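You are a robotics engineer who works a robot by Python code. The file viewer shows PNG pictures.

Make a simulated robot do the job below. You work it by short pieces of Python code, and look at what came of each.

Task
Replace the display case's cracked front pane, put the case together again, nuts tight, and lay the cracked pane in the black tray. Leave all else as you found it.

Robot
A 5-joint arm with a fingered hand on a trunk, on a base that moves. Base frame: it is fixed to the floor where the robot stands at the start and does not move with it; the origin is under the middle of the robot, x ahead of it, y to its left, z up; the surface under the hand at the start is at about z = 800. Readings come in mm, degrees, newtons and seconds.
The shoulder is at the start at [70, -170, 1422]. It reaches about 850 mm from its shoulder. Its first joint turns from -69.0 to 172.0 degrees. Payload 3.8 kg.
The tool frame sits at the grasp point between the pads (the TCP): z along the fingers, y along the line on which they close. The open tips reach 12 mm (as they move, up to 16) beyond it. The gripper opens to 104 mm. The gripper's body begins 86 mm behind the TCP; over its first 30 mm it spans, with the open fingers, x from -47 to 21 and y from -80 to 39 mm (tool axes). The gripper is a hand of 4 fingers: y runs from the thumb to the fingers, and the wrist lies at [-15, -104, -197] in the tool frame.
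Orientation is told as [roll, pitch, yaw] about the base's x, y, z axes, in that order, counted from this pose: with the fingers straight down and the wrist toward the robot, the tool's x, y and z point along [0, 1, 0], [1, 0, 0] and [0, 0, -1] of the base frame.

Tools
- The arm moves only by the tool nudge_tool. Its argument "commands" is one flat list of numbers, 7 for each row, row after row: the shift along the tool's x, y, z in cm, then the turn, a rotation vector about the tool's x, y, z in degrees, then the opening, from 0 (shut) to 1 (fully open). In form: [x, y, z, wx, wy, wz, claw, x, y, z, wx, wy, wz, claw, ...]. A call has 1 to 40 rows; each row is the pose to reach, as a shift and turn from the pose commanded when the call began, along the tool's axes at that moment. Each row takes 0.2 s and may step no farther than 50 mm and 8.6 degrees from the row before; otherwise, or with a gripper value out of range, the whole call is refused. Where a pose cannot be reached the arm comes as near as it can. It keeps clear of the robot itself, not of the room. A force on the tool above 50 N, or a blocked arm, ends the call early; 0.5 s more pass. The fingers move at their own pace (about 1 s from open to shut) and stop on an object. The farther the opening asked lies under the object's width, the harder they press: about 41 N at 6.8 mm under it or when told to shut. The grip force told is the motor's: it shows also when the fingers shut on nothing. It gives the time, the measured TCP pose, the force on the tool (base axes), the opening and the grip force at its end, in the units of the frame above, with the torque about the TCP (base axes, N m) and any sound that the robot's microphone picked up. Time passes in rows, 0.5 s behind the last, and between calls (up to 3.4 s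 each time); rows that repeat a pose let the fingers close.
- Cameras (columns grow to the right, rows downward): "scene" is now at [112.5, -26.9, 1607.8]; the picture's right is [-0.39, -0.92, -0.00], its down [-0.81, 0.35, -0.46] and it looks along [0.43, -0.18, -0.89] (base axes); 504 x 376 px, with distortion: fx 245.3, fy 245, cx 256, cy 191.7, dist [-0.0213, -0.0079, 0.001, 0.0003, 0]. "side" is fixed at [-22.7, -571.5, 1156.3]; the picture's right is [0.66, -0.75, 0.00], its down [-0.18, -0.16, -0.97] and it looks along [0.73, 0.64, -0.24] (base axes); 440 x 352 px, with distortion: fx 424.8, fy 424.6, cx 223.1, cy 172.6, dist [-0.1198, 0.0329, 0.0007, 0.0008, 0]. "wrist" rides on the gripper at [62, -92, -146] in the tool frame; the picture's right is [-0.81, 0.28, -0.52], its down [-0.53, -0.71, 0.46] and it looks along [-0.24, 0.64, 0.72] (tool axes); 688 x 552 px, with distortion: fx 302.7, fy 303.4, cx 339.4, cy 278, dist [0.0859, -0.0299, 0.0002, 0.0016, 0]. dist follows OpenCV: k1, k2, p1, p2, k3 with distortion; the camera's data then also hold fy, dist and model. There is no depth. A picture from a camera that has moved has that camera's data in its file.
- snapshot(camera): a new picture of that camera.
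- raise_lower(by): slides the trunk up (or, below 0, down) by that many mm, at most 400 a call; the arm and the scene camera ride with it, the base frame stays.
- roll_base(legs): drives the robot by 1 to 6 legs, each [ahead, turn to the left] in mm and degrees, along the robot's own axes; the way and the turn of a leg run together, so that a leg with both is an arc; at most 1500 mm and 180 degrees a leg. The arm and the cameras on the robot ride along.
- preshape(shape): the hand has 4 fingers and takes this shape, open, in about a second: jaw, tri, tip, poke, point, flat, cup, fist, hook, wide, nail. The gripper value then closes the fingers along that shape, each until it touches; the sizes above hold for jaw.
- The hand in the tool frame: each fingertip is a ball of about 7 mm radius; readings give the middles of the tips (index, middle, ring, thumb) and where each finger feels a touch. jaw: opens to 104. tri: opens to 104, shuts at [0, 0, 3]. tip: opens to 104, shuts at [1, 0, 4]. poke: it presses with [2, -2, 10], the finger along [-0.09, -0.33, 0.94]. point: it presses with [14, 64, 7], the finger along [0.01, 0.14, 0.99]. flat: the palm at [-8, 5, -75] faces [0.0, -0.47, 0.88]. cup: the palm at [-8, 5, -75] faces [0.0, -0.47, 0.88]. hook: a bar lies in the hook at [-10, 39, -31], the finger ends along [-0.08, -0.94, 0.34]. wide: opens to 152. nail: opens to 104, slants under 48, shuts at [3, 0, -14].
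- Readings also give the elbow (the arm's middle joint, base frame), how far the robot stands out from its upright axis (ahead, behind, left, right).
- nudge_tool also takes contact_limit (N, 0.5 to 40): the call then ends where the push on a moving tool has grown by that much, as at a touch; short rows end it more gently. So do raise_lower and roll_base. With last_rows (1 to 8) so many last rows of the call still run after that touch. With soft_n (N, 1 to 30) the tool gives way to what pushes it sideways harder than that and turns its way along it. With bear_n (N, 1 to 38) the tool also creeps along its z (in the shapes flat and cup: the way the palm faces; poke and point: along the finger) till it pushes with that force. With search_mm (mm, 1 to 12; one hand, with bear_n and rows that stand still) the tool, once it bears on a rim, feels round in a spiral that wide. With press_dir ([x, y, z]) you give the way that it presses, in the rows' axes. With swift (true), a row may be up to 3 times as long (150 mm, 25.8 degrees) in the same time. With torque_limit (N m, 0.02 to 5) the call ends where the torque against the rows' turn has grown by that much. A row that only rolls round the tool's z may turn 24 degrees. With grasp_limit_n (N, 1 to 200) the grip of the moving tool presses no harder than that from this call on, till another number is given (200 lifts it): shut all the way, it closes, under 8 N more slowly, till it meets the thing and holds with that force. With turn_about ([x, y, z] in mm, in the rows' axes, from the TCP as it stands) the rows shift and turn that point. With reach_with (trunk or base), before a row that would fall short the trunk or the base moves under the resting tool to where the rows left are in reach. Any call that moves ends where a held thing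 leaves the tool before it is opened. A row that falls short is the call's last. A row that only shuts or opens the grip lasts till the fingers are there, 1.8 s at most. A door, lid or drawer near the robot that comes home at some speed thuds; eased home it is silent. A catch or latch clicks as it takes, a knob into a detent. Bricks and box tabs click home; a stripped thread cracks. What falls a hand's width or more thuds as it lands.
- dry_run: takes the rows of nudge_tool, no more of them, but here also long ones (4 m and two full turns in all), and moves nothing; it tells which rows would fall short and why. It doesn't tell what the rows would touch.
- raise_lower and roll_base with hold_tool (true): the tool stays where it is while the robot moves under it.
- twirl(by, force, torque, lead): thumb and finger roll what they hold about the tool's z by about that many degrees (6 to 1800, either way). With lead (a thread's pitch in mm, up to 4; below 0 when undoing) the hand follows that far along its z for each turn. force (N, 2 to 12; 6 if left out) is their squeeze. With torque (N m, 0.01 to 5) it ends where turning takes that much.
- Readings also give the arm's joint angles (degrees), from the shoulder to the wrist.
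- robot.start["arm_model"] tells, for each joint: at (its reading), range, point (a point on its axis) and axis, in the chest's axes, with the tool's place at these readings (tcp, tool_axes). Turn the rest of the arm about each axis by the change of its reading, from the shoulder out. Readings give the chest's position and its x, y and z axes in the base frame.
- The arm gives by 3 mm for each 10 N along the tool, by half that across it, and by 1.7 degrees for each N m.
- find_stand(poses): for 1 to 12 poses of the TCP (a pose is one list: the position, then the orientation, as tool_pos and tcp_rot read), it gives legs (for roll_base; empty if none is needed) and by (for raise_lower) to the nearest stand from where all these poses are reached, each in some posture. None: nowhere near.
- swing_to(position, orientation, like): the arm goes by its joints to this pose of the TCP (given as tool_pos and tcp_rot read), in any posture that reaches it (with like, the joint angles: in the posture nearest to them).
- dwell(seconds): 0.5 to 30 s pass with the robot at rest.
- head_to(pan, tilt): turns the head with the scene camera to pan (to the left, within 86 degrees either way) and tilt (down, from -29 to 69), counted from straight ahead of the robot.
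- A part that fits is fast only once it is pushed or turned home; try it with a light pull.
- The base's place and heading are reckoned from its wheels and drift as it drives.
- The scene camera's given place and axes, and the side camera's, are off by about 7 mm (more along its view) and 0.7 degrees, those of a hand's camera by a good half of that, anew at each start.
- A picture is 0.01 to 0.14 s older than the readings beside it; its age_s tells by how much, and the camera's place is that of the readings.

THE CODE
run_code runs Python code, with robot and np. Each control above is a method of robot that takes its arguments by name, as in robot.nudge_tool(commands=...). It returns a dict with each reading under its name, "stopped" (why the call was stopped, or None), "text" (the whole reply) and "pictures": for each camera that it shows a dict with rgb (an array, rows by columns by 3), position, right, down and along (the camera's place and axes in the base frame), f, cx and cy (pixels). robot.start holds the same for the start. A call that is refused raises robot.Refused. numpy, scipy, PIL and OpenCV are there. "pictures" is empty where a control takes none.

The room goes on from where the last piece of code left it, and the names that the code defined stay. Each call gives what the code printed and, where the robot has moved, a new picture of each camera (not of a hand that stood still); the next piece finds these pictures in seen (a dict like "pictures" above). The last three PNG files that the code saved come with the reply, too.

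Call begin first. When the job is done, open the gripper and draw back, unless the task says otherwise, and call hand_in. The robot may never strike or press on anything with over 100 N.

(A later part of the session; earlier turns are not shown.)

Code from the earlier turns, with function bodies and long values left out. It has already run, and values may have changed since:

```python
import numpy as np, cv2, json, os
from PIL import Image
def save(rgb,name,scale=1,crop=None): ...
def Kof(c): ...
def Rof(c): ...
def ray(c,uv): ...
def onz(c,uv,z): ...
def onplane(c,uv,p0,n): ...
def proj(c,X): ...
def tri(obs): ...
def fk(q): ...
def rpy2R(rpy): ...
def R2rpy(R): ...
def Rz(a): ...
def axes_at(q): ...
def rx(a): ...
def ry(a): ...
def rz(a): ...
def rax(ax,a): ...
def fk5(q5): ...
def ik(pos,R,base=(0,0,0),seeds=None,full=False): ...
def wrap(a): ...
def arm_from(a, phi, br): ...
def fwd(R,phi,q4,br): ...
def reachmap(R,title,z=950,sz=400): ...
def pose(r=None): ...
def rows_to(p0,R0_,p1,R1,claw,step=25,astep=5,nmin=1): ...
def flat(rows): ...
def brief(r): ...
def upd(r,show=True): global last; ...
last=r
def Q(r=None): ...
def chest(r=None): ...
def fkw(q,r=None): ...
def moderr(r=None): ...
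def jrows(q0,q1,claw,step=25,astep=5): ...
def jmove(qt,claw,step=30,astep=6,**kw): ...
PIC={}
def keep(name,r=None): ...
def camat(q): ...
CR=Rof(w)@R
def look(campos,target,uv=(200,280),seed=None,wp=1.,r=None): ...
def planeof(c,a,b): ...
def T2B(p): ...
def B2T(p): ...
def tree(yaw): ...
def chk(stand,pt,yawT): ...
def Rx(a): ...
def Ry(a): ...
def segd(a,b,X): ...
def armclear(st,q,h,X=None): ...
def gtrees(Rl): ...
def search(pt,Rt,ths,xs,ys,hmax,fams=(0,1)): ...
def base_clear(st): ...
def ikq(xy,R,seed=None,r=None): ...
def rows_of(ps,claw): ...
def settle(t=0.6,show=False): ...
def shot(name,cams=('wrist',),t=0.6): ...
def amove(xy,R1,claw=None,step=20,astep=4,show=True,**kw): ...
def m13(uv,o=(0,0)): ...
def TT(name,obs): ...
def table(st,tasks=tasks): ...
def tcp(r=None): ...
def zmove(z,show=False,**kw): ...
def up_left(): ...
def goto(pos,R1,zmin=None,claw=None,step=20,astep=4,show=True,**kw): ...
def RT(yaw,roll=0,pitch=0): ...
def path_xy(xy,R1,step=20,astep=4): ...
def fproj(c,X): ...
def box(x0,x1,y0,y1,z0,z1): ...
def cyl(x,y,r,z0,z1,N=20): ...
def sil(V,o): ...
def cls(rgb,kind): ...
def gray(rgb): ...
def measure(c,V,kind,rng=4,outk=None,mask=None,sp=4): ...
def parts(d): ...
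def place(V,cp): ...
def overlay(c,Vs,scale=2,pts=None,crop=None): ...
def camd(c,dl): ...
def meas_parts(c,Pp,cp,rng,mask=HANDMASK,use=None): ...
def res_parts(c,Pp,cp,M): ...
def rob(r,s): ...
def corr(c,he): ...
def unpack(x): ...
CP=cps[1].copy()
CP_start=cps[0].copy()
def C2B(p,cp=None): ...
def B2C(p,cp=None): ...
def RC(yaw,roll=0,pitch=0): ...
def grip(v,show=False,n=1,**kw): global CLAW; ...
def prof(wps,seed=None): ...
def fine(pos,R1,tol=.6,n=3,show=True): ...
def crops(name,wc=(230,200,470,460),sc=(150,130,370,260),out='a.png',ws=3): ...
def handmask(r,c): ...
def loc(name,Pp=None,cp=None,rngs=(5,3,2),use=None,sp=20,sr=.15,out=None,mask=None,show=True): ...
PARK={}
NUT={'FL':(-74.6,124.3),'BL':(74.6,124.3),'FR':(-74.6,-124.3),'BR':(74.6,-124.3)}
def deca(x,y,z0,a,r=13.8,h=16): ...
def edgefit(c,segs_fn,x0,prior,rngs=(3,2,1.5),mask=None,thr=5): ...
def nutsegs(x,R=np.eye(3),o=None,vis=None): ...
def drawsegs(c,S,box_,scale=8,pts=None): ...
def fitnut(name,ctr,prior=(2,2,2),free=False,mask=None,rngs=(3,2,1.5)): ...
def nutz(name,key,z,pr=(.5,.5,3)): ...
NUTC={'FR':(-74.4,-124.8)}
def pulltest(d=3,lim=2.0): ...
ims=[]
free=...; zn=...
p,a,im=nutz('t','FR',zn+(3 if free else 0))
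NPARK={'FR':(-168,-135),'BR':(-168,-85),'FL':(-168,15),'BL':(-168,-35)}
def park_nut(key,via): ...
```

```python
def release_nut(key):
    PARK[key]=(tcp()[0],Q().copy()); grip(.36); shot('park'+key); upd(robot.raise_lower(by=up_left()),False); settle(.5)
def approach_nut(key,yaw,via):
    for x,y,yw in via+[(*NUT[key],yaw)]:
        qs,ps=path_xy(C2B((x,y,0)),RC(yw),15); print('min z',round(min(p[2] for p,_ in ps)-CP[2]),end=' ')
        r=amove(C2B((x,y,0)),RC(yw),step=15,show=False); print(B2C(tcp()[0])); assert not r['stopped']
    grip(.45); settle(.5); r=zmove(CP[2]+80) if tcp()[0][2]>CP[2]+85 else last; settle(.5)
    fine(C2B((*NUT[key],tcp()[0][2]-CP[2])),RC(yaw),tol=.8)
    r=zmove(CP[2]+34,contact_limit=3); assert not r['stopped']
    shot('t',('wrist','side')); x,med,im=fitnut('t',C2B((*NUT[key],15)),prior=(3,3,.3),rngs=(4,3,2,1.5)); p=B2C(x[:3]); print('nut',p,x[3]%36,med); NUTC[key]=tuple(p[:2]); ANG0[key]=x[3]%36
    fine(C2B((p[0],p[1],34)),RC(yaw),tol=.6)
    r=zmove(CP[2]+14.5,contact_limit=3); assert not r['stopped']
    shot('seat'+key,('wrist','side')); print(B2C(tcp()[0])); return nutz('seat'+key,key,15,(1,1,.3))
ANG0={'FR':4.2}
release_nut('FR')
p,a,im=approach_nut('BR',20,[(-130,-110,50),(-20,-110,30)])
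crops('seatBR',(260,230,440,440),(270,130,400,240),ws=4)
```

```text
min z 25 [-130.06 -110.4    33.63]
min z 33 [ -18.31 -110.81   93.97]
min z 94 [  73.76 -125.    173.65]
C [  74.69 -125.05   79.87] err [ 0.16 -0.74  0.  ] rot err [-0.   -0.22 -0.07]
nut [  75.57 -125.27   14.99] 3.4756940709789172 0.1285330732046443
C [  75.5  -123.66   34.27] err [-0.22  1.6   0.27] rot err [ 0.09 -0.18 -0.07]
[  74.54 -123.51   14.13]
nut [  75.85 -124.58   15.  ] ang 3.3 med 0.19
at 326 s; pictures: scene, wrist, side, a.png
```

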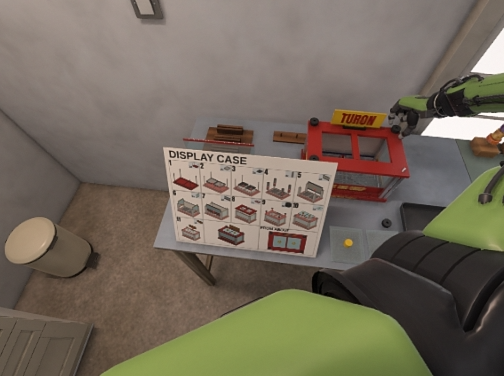

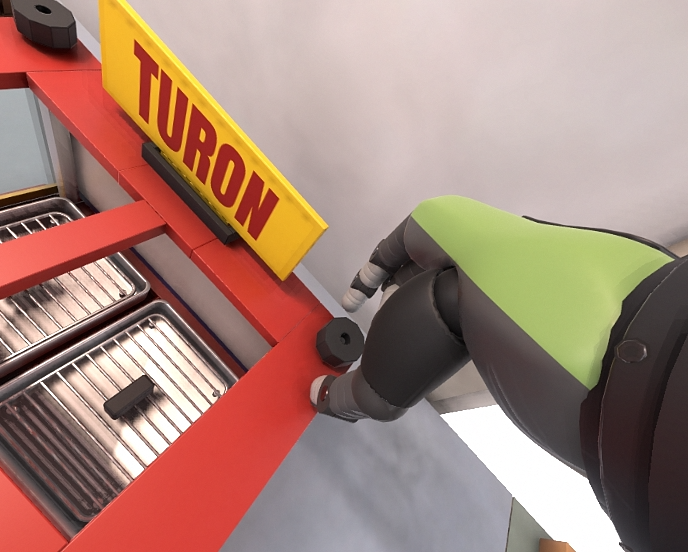

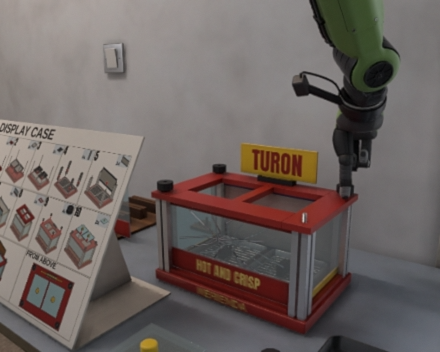

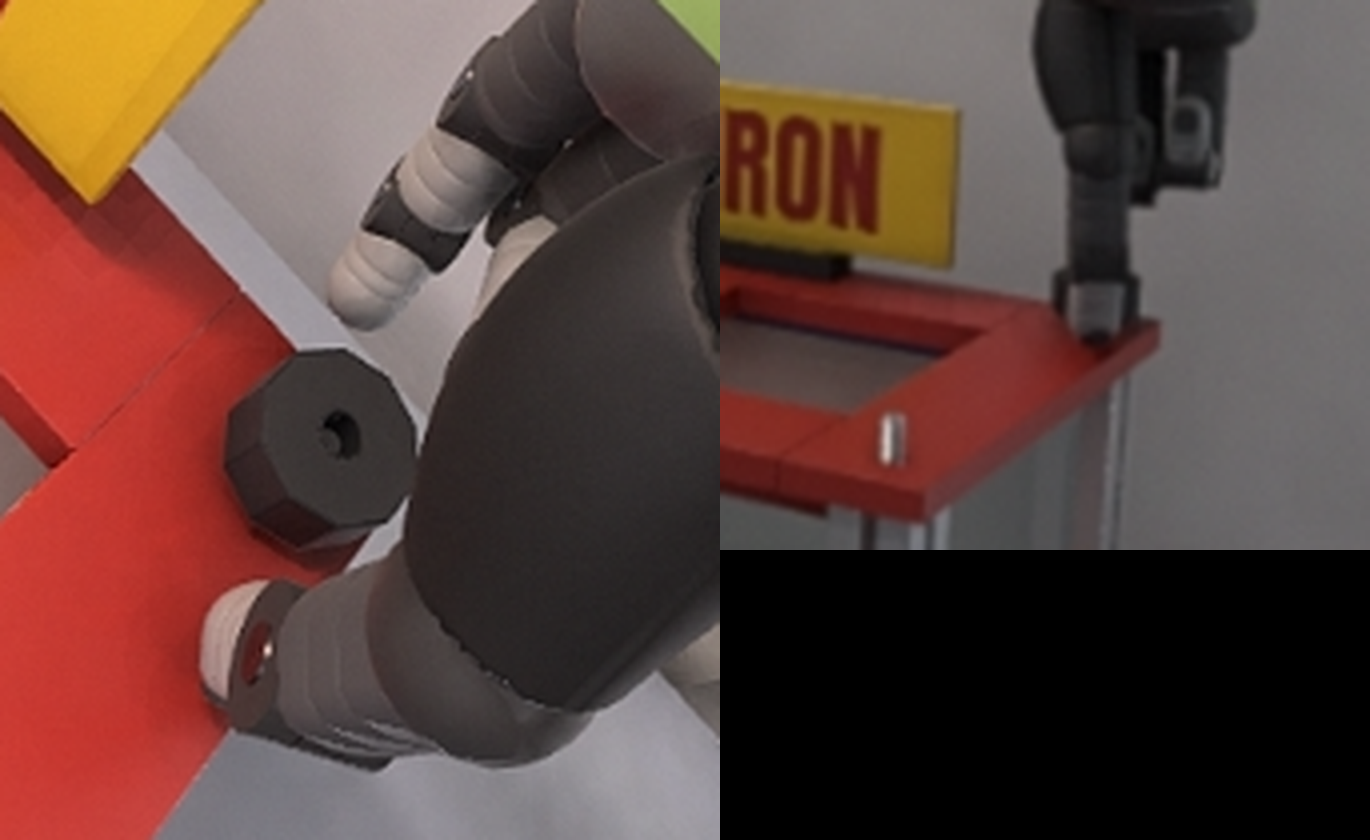

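```python
def nut_in_tool(name,guess=(0,0,-.5),prior=(3,3,.01)):
    c=PIC[name]['wrist']; p,R=camtool(c); x,med,im=fitnut(name,p+R@guess,prior=prior); return R.T@(x[:3]-p)
CT=np.array([62.05,-92.0,-146.1])
def camtool(c):
    R=Rof(c).T@CR; u,_,vt=np.linalg.svd(R); R=u@vt; return c['position']-R@CT,R
w=PIC['seatBR']['wrist']; CRs=[Rof(PIC[k]['wrist'])@pose(PIC[k]['r'])[1] for k in PIC if 'r' in PIC[k] and 'wrist' in PIC[k]]
u,_,vt=np.linalg.svd(np.mean(CRs,0)); CR=u@vt
D_=np.array([pose(PIC[k]['r'])[1].T@(PIC[k]['wrist']['position']-pose(PIC[k]['r'])[0]) for k in PIC]); CT=np.median(D_,0); print(CT,D_.std(0))
def step(d,dyaw=0,**kw):
    pm,Rm=fkw(Q()); return amove(pm+Rz(CP[3])@np.r_[d,0][:3],Rz(dyaw)@Rm,show=False,**kw)
def state(key='BR'):
    c=shot('t',t=.5); x,med,im=fitnut('t',C2B((*NUTC[key],15)),prior=(2,2,.01)); pc=camtool(c)[0]
    print('read',B2C(pose()[0]),'fk',B2C(fkw(Q())[0]),'camtool',B2C(pc),'vis rel nut',B2C(pc)-B2C(x[:3]),Q())
state()
for d in ((1,0),(1,0),(0,-1),(0,-1),(-1,0),(0,1)):
    step(d); print(d,end=' '); state()
```

```text
[  62.49  -91.24 -145.86] [0.9  0.92 0.7 ]
read [  74.78 -124.44   13.8 ] fk [  74.4  -122.59   14.46] camtool [  75.27 -123.83   13.96] vis rel nut [-0.64  0.68 -1.04] [-55.1 105.8  67.   16.4 114.3]
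(1, 0) read [  76.71 -124.22   17.2 ] fk [  75.9  -122.53   16.23] camtool [  76.73 -123.52   15.24] vis rel nut [0.79 0.46 0.24] [-55.1 106.   66.7  16.7 114.5]
(1, 0) read [  77.77 -124.73   16.4 ] fk [  77.46 -122.59   17.76] camtool [  76.59 -123.49   15.77] vis rel nut [1.9  0.33 0.77] [-55.1 106.2  66.5  16.8 114.6]
(0, -1) read [  77.21 -126.38   17.1 ] fk [  77.24 -124.02   18.03] camtool [  76.58 -126.02   15.95] vis rel nut [ 2.56 -0.95  0.95] [-55.1 106.1  66.2  17.2 114.5]
(0, -1) read [  77.75 -127.03   16.6 ] fk [  77.37 -125.57   18.18] camtool [  76.94 -127.17   17.05] vis rel nut [ 1.75 -2.01  2.05] [-55.1 106.   66.   17.3 114.5]
(-1, 0) read [  76.17 -126.78   17.  ] fk [  75.97 -125.08   17.42] camtool [  75.31 -126.21   16.88] vis rel nut [ 0.76 -2.41  1.88] [-55.  105.8  66.1  17.5 114.3]
(0, 1) read [  75.51 -125.22   15.  ] fk [  75.77 -123.86   16.29] camtool [  75.71 -124.84   15.13] vis rel nut [ 0.99 -0.82  0.13] [-55.1 105.9  66.5  16.9 114.4]
at 333 s; pictures: scene, wrist, side
```

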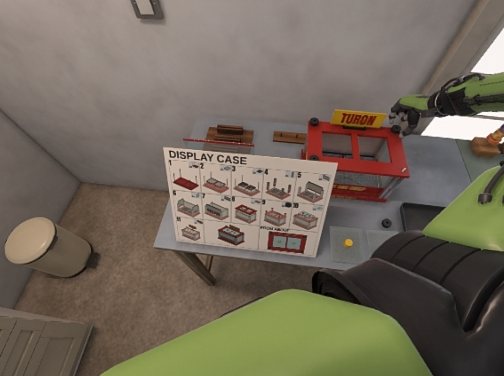

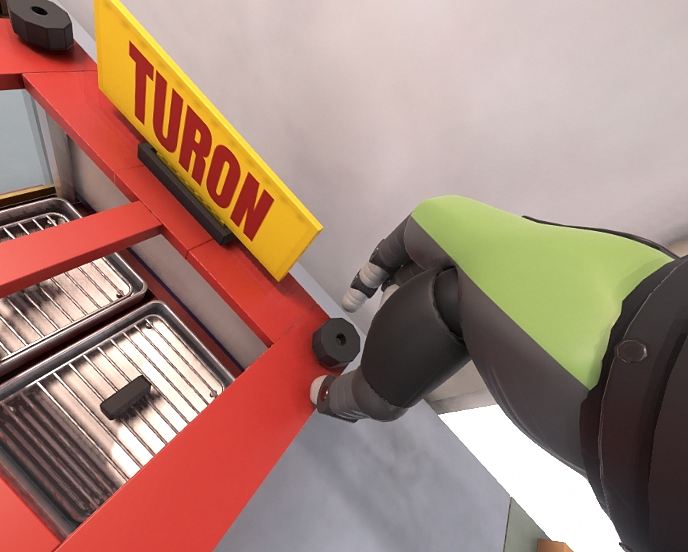

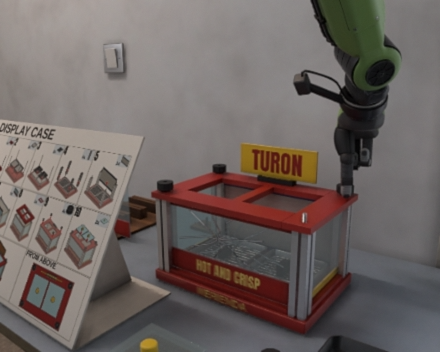

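```python
def relnut(key,z,name='t',t=.5):
    c=shot(name,t=t); pc=camtool(c)[0]; x,med,im=fitnut(name,C2B((*NUTC[key],z)),prior=(2,2,.01)); return B2C(pc)-B2C(x[:3]),x[3]%36,im
def center_nut(key,z=15,tol=.6):
    for i in range(3):
        e,a,im=relnut(key,z); print('rel',e,round(a,1))
        if np.linalg.norm(e[:2])<tol: break
        step(-.75*e[:2])
    return e
def unscrew(key):
    zn=15;ims=[]
    for i in range(5):
        zmove(CP[2]+zn-.5); settle(.5)
        r=upd(robot.twirl(by=-380 if i<3 else -150,force=8 if i==0 else 6),False); print(r['fingers rolled'],r['strokes'],r['stopped'],r['contact_force'])
        shot('t'); p,a,im=nutz('t',key,zn+1.4); ims.append(im); dz=p[2]-zn; zn=p[2]
        if i==0 and dz<.5: print('not turning?'); return False,ims
        if zn>18.6 or i>=2:
            if pulltest(3,2.5):
                r=upd(robot.raise_lower(by=14,contact_limit=3),False)
                if not r['stopped']: upd(robot.raise_lower(by=20),False); shot('off'+key,('wrist','side')); print(last.get('touch')); return True,ims
                print('stopped while lifting'); return False,ims
    return False,ims
center_nut('BR'); ok,ims=unscrew('BR'); print(ok); Image.fromarray(np.hstack(ims)).save('a.png')
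```

```text
rel [ 0.98 -0.87  0.14] 3.4
rel [ 0.88  0.03 -1.19] 3.8
rel [-1.12 -0.06 -0.9 ] 3.8
-379.0 11 None [0.0, 0.1, 0.2]
nut [  75.69 -124.45   14.93] ang 35.6 med 0.19
not turning?
False
at 362 s; pictures: scene, wrist, side, a.png
```

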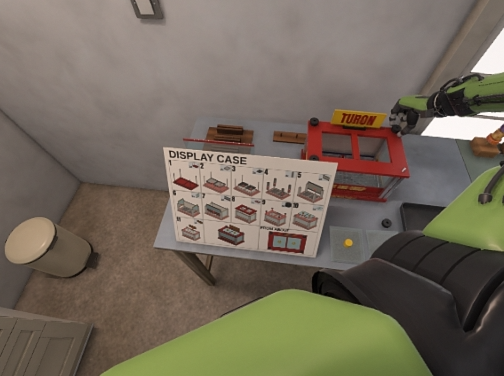

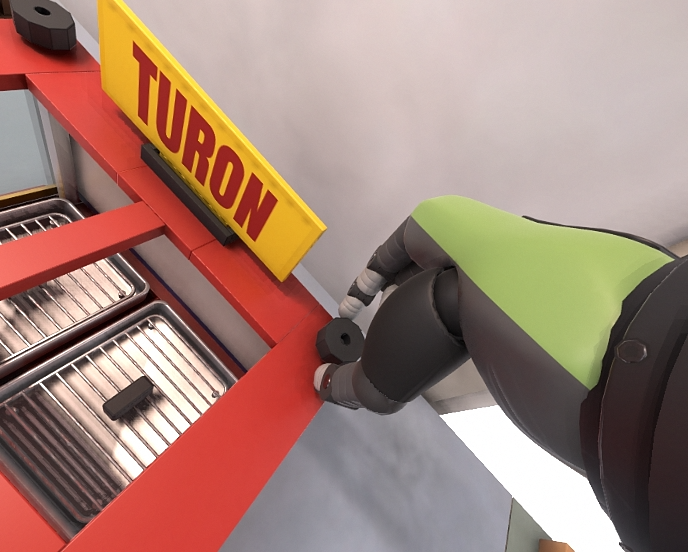

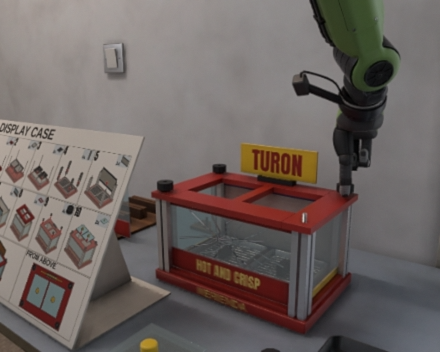

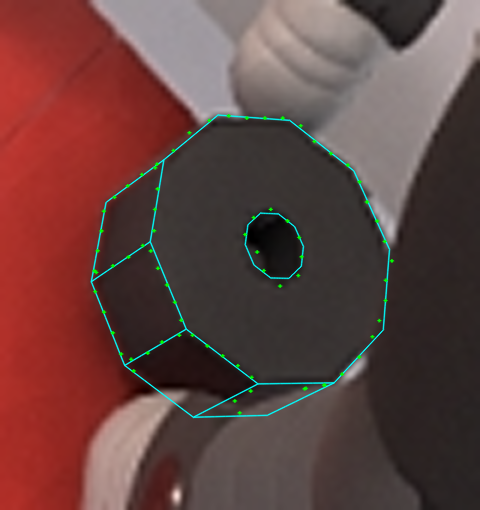

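```python
def unscrew(key,start=0):
    for i in range(start,6):
        zn=15+1.5*min(i,3); zmove(CP[2]+zn-.5); settle(.5)
        r=upd(robot.twirl(by=-380 if i<3 else -150,force=8 if i==0 else 6),False); print(r['fingers rolled'],r['strokes'],r['stopped'],r['contact_force'])
        if i>=2 and pulltest(3,2.5):
            r=upd(robot.raise_lower(by=14,contact_limit=3),False)
            if not r['stopped']: upd(robot.raise_lower(by=20),False); shot('off'+key,('wrist','side')); print(last.get('touch')); return True
            print('stopped while lifting'); return False
    return False
ok=unscrew('BR',1); print(ok); crops('offBR',(270,290,390,410),(300,130,380,220),ws=6)
```

```text
-380.0 12 None [-0.3, 1.2, -0.9]
-381.0 11 None [-1.1, -1.2, 0.4]
pull: f0 [0.41 0.09 0.06] f at end [0.3, -0.9, -0.1] f [0.25, 0.15, -0.27] dz 2.2 w 24.5 g 6.1 stop False
[[-0.3, 12.9, 4.3], None, None, [-0.4, -13.6, 2.9]]
True
at 422 s; pictures: scene, wrist, side, a.png
```

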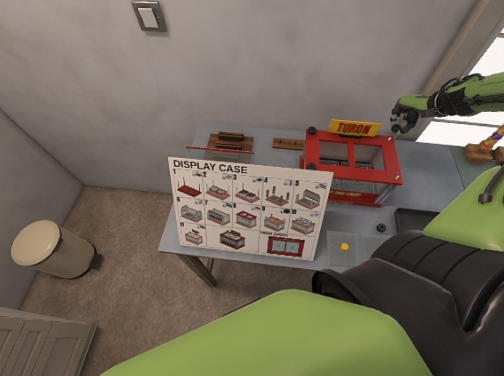

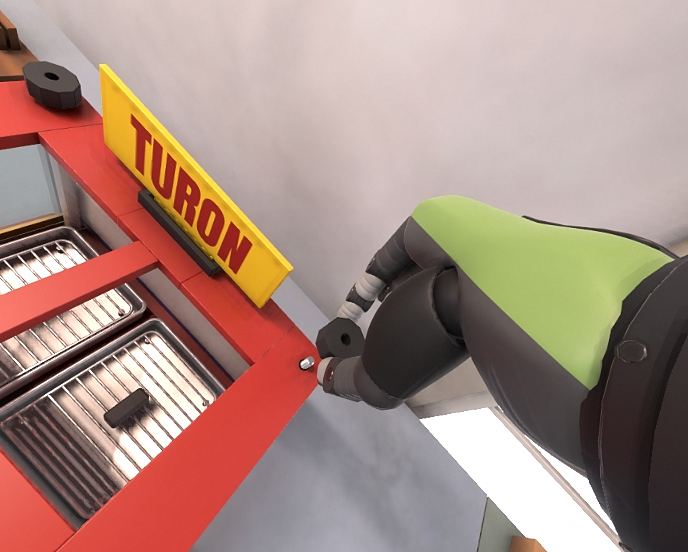

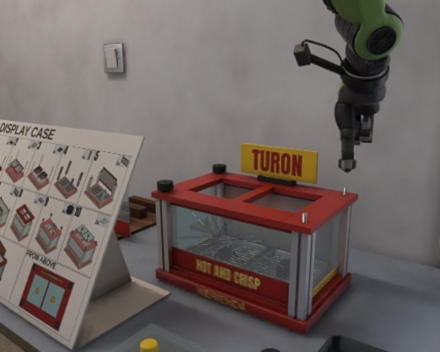

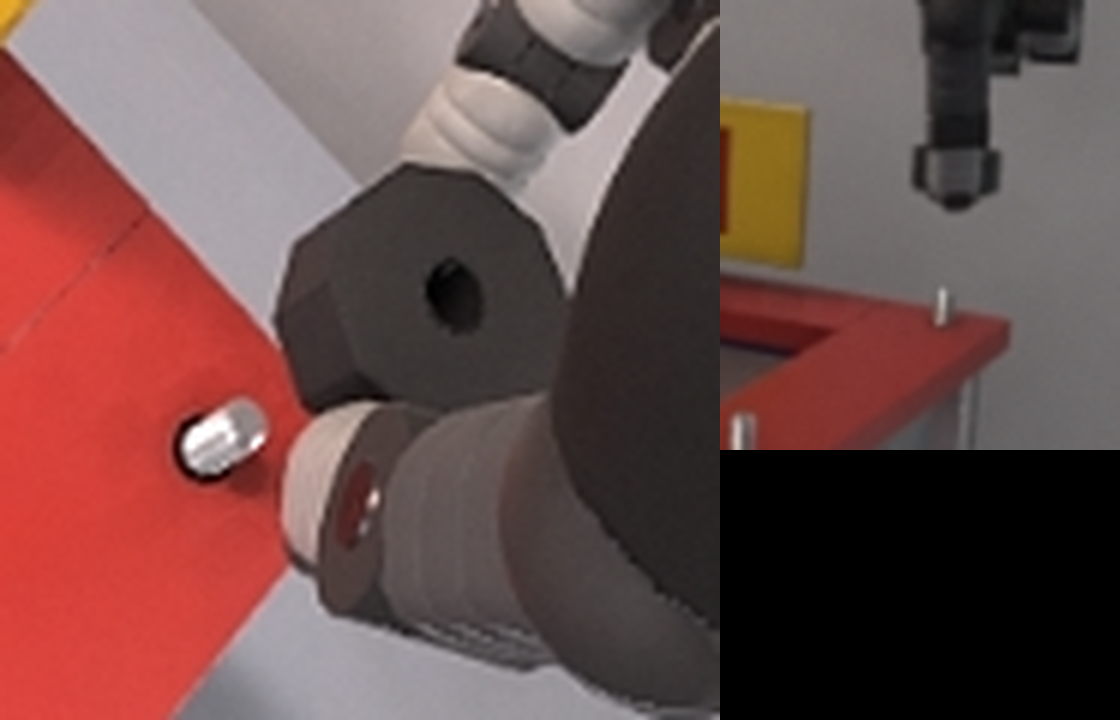

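```python
r=park_nut('BR',[(-20,-100,35),(-135,-85,55)]); assert r['mean force'][2]>-.2 or tcp()[0][2]<815
release_nut('BR')
p,a,im=approach_nut('BL',28,[(-130,-60,55),(-20,40,35)])
crops('seatBL',(260,230,440,440),(170,100,300,220),ws=4)
```

```text
[-19.36 -96.74 100.36]
[-135.84  -88.6    37.82]
[-167.3   -85.62   25.33]
t 434.6 pos [348.6, -276.7, 812.3] rot [0.0, 0.0, 65.4] F [0.2, -0.6, 0.9] w 25.4 g 6.0 q [-59.8, 80.1, 88.2, 19.3, 55.2] h 1313.9 base [-135.4, -36.7, 35.9] STOP the force on the tool changed by as much as was asked; the commanded pose is now the measured one
[-0.32, -0.13, 0.28] [-166.89  -84.91 -148.48]
min z 25 [-128.28  -59.56   45.91]
min z 46 [-21.18  40.71 140.62]
min z 141 [ 75.02 122.38 224.99]
C [ 74.98 124.55  79.94] err [ 0.36  0.29 -1.4 ] rot err [-0.14  0.03 -0.17]
nut [ 75.71 125.3   15.01] 4.391077825623874 0.15558741193781722
C [ 75.85 124.87  34.27] err [ 0.18 -0.42  0.27] rot err [ 0.28 -0.06  0.13]
[ 74.38 125.01  13.14]
nut [ 75.31 125.32  14.94] ang 3.8 med 0.2
at 465 s; pictures: scene, wrist, side, a.png
```

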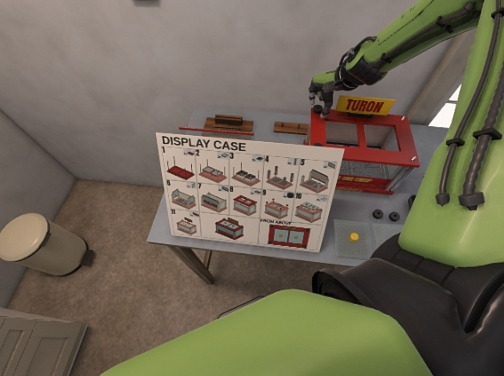

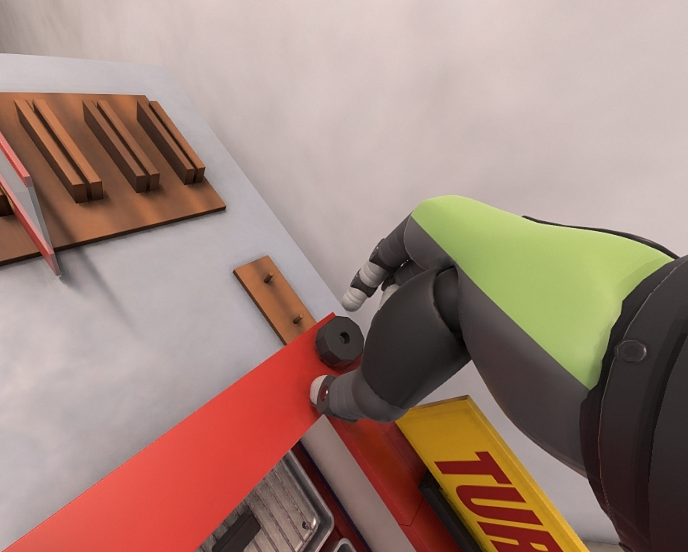

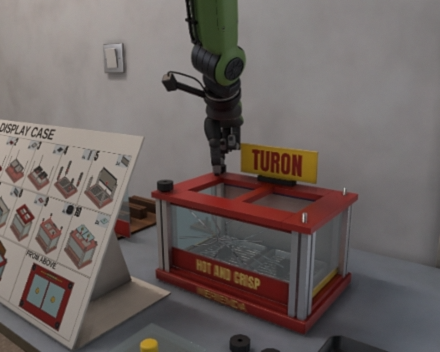

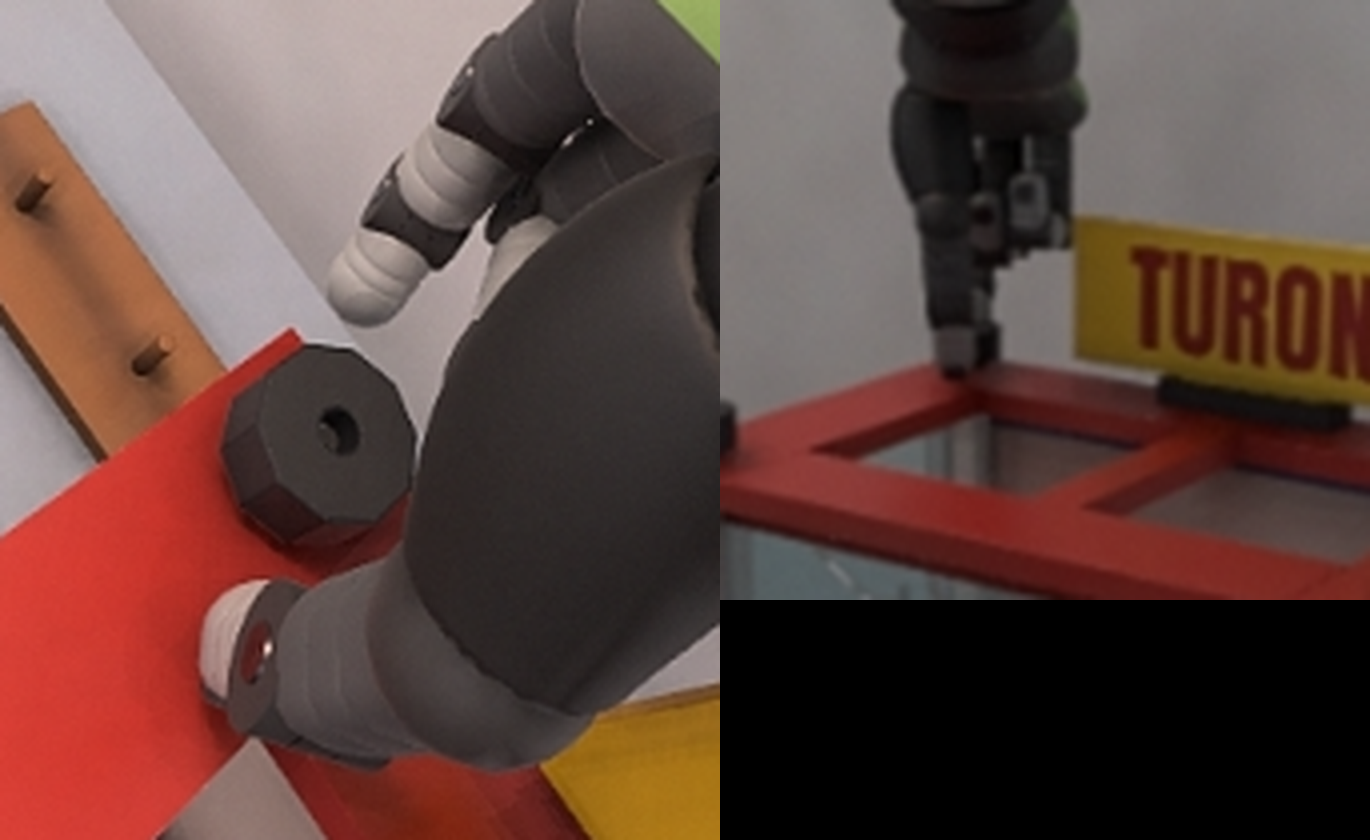

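```python
r=settle(1); print(r['mean force'])
ok=unscrew('BL'); print(ok); crops('offBL',(270,290,390,410),(180,100,290,210),ws=6)
```

```text
[0.03, 0.22, 0.03]
-378.0 11 None [-0.1, 0.4, -0.4]
-379.0 11 None [-0.2, -0.3, 0.3]
-379.0 10 None [-0.6, 0.7, 0.2]
pull: f0 [-0.9  -0.69  0.08] f at end [0.7, -1.2, -0.3] f [-0.37, -0.24, -0.55] dz 3.2 w 25.8 g 6.3 stop False
[[0.2, 14.5, 3.3], None, None, [0.6, -11.6, 3.4]]
True
at 548 s; pictures: scene, wrist, side, a.png
```

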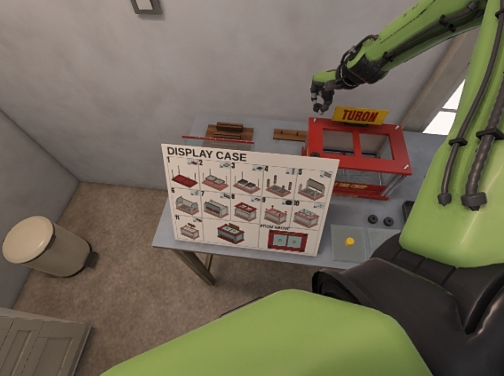

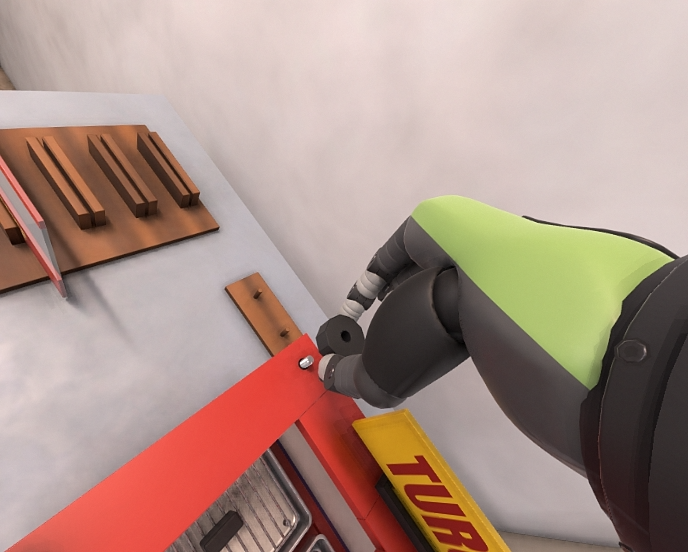

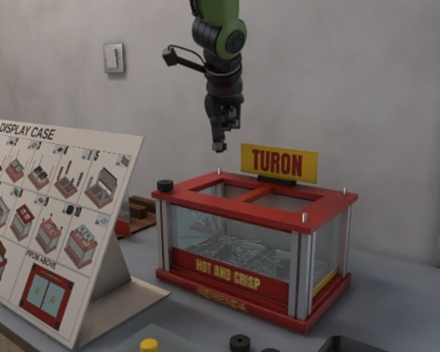

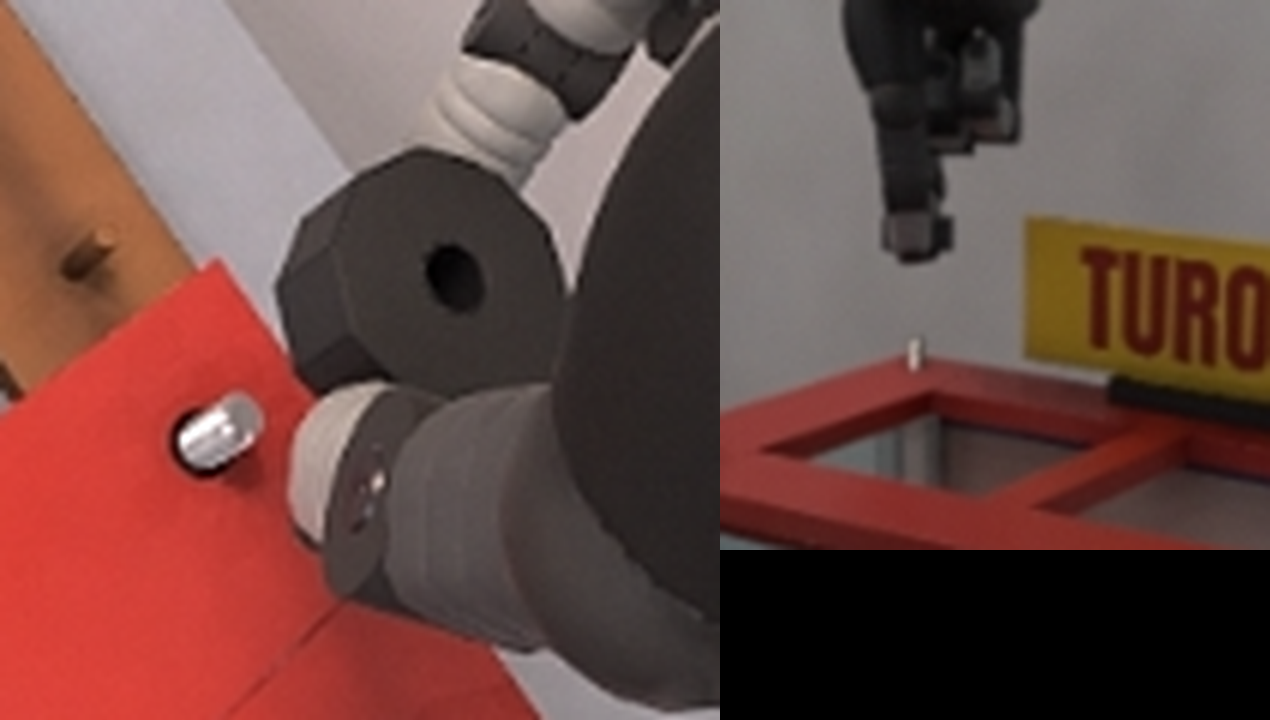

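```python
r=park_nut('BL',[(-20,30,40),(-135,-35,55)]); assert r['mean force'][2]>-.2 or tcp()[0][2]<815
release_nut('BL')
p,a,im=approach_nut('FL',85,[(-120,-30,60),(-50,40,80)])
r=settle(1); print(r['mean force'])
crops('seatFL',(260,230,440,440),(90,60,240,220),ws=4)
```

```text
[-19.84  29.25 139.26]
[-136.85  -35.11   48.33]
[-167.9   -35.01   36.88]
t 562.2 pos [342.2, -225.9, 812.3] rot [0.0, 0.1, 65.3] F [-0.1, -0.4, 2.0] w 26.0 g 6.1 q [-59.1, 82.7, 97.7, 9.6, 58.0] h 1301.6 base [-135.4, -36.7, 35.9] STOP the force on the tool changed by as much as was asked; the commanded pose is now the measured one
[-0.06, -0.1, 0.07] [-167.51  -33.29 -148.34]
min z 36 [-119.47  -30.82   62.64]
min z 63 [-50.39  40.25 156.13]
min z 156 [-75.71 125.44 196.27]
C [-75.22 123.17  80.06] err [-0.51 -1.18  0.45] rot err [-0.1  -0.    0.43]
nut [-74.07 125.16  15.01] 5.71309020249255 0.2348796798465022
C [-74.19 124.9   34.28] err [-0.09 -0.26  0.28] rot err [-0.1   0.1  -0.07]
[-73.68 124.12  14.67]
nut [-75.   125.95  14.98] ang 4.1 med 0.21
[-0.03, 0.29, 0.12]
at 591 s; pictures: scene, wrist, side, a.png
```

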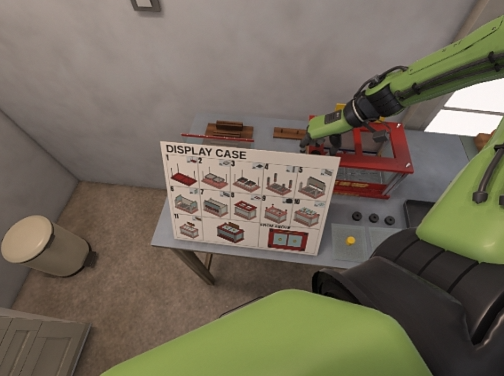

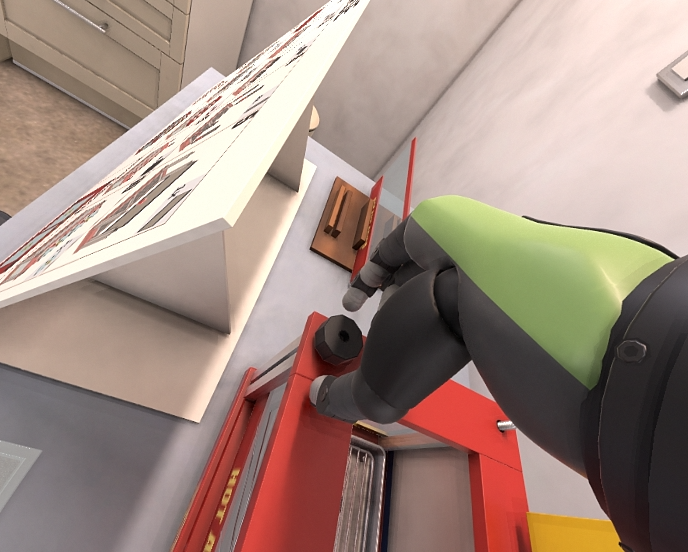

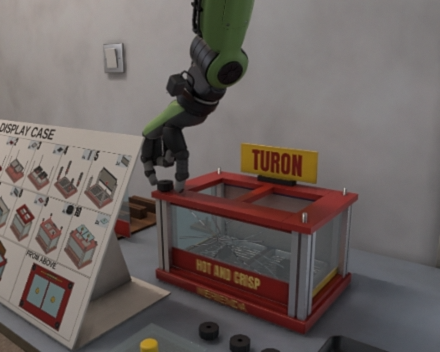

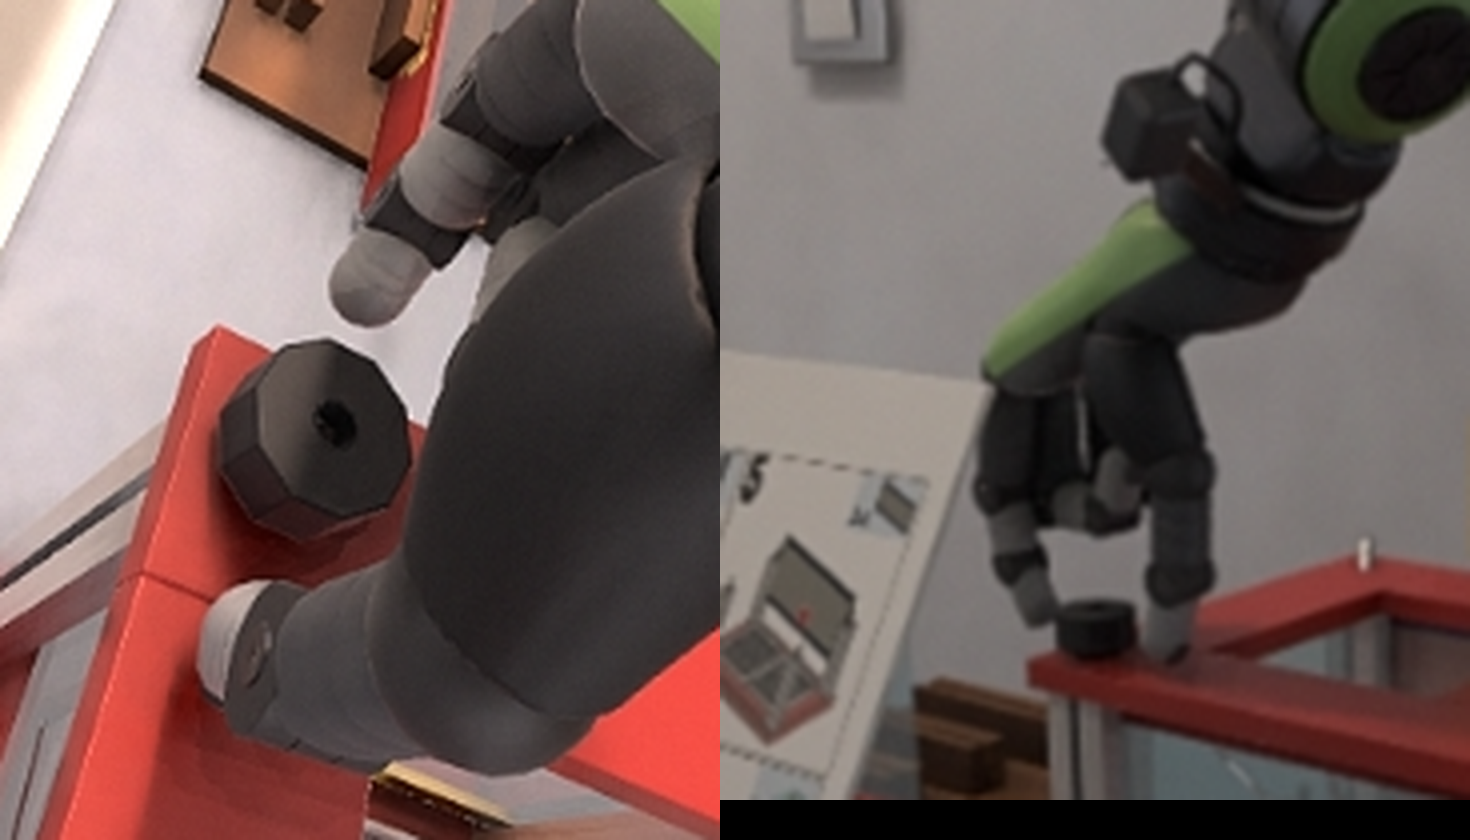

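```python
center_nut('FL',tol=1.0)
ok=unscrew('FL'); print(ok); crops('offFL',(270,290,390,410),(120,110,230,220),ws=6)
```

```text
rel [ 0.11 -1.55 -0.48] 3.9
rel [ 0.19 -0.06 -1.35] 4.7
-378.0 11 None [0.4, 0.6, -0.1]
-380.0 11 None [-0.1, -0.8, -0.9]
-382.0 11 None [1.1, 0.2, -0.4]
pull: f0 [-0.39  0.35 -0.01] f at end [0.6, 0.3, 1.3] f [-0.06, 0.7, -0.63] dz 2.8 w 23.4 g 5.5 stop False
[[0.0, 13.3, 3.8], None, None, [0.2, -13.0, 3.8]]
True
at 676 s; pictures: scene, wrist, side, a.png
```

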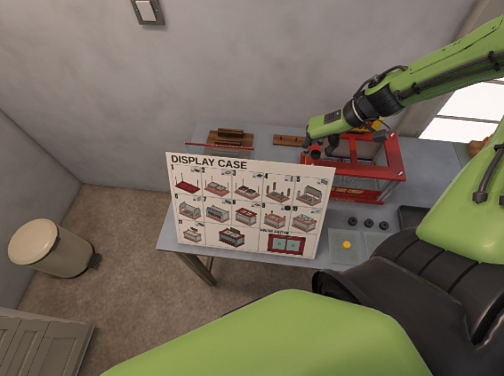

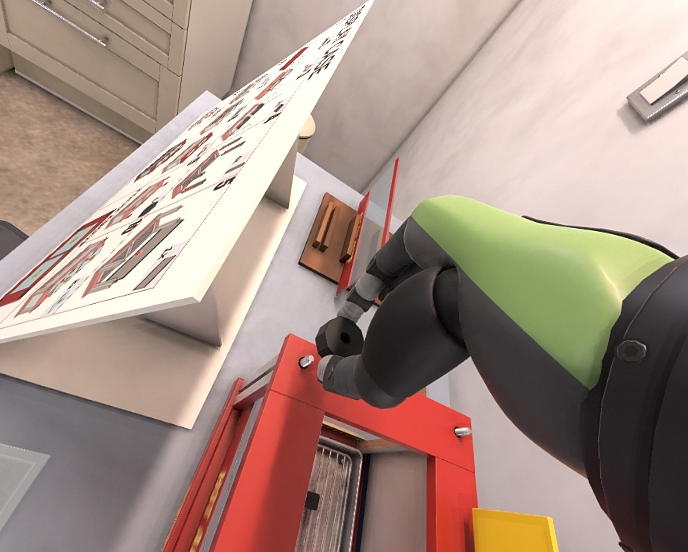

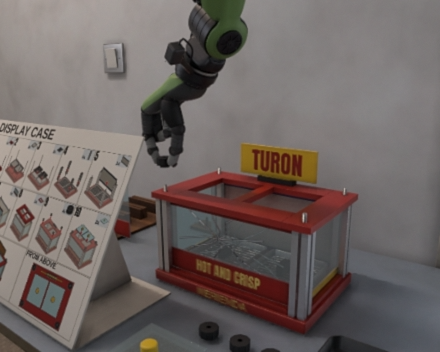

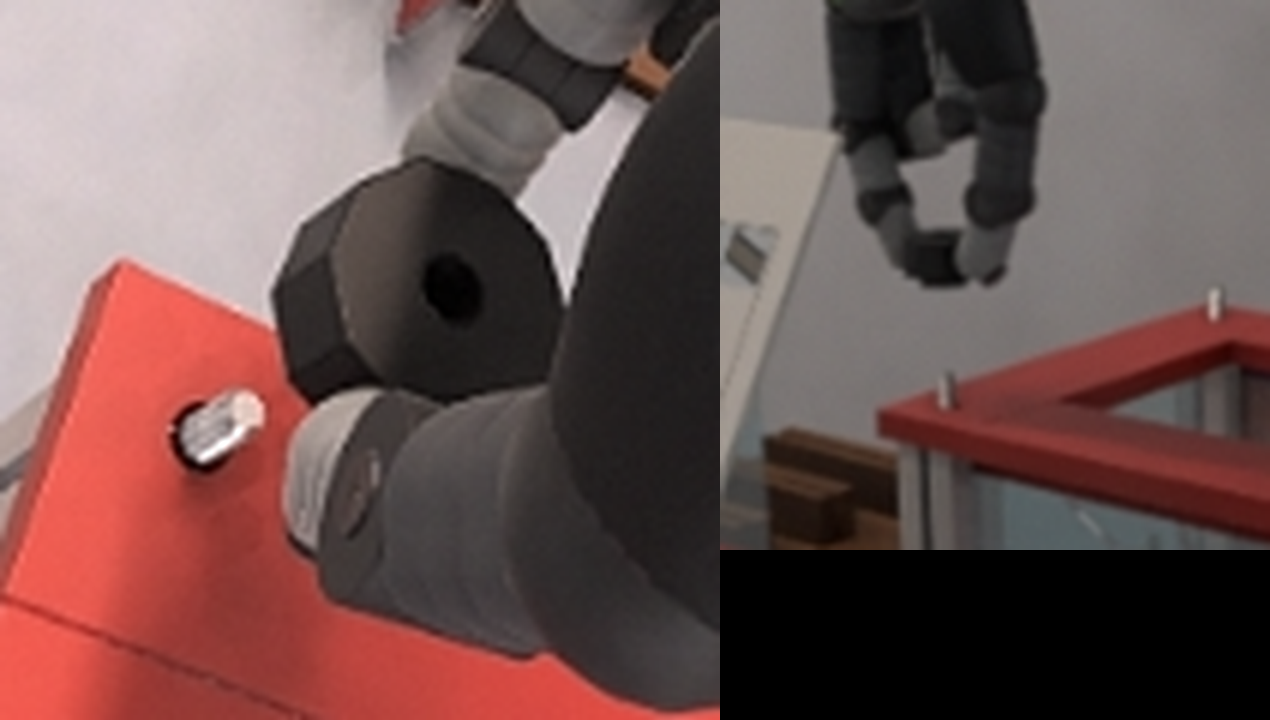

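```python
print(B2C(T2B((331.4,-147.5,1062.5)),CP_start),B2C(T2B((187,-142,805)),CP_start))
NPARK['FL']=(-168,12)
r=park_nut('FL',[(-50,20,75),(-130,-10,62)]); assert r['mean force'][2]>-.2 or tcp()[0][2]<815
release_nut('FL')
amove(C2B((-120,-30,0)),RC(60),step=15,show=False); amove(C2B((-20,-50,0)),RC(70),step=15)
r=upd(robot.preshape(shape='jaw')); CLAW=1
shot('f0',('wrist','side','scene')); x,pc,Rc=loc('f0',use=('frame','base','sign'),out='a.png')
```

```text
[-153.79   77.85  100.14] [-298.21   82.81 -157.36]
[-48.79  20.04 144.94]
[-129.18   -9.8    66.06]
[-169.03   11.99   54.68]
t 689.1 pos [337.3, -181.1, 813.7] rot [-0.3, 0.1, 65.6] F [0.1, 0.2, 2.4] w 23.4 g 6.1 q [-58.0, 86.2, 106.3, 0.9, 61.3] h 1285.3 base [-135.4, -36.7, 35.9] STOP the force on the tool changed by as much as was asked; the commanded pose is now the measured one
[-0.06, -0.06, 1.19] [-168.27   11.13 -147.05]
t 699.0 pos [491.1, -230.2, 1111.2] rot [0.2, 0.1, 75.0] F [-0.3, -0.8, -0.2] w 39.0 g 0.1 q [-54.2, 103.5, 74.6, 38.5, 71.6] h 1489.8 base [-135.4, -36.7, 35.9]  
t 699.9 pos [490.7, -229.7, 1110.9] rot [0.2, 0.1, 74.9] F [-0.2, -0.2, -1.1] w 96.9 g 0.0 q [-54.2, 103.5, 74.7, 38.4, 71.6] h 1489.8 base [-135.4, -36.7, 35.9]  
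f0 n 176 med 0.12 model pose [ 505.76 -177.59  963.26    5.45    0.05    0.19] TCP in model [-20.76 -50.15 149.01] [ 0.01  0.08 69.45]
at 701 s; pictures: scene, wrist, side, a.png
```

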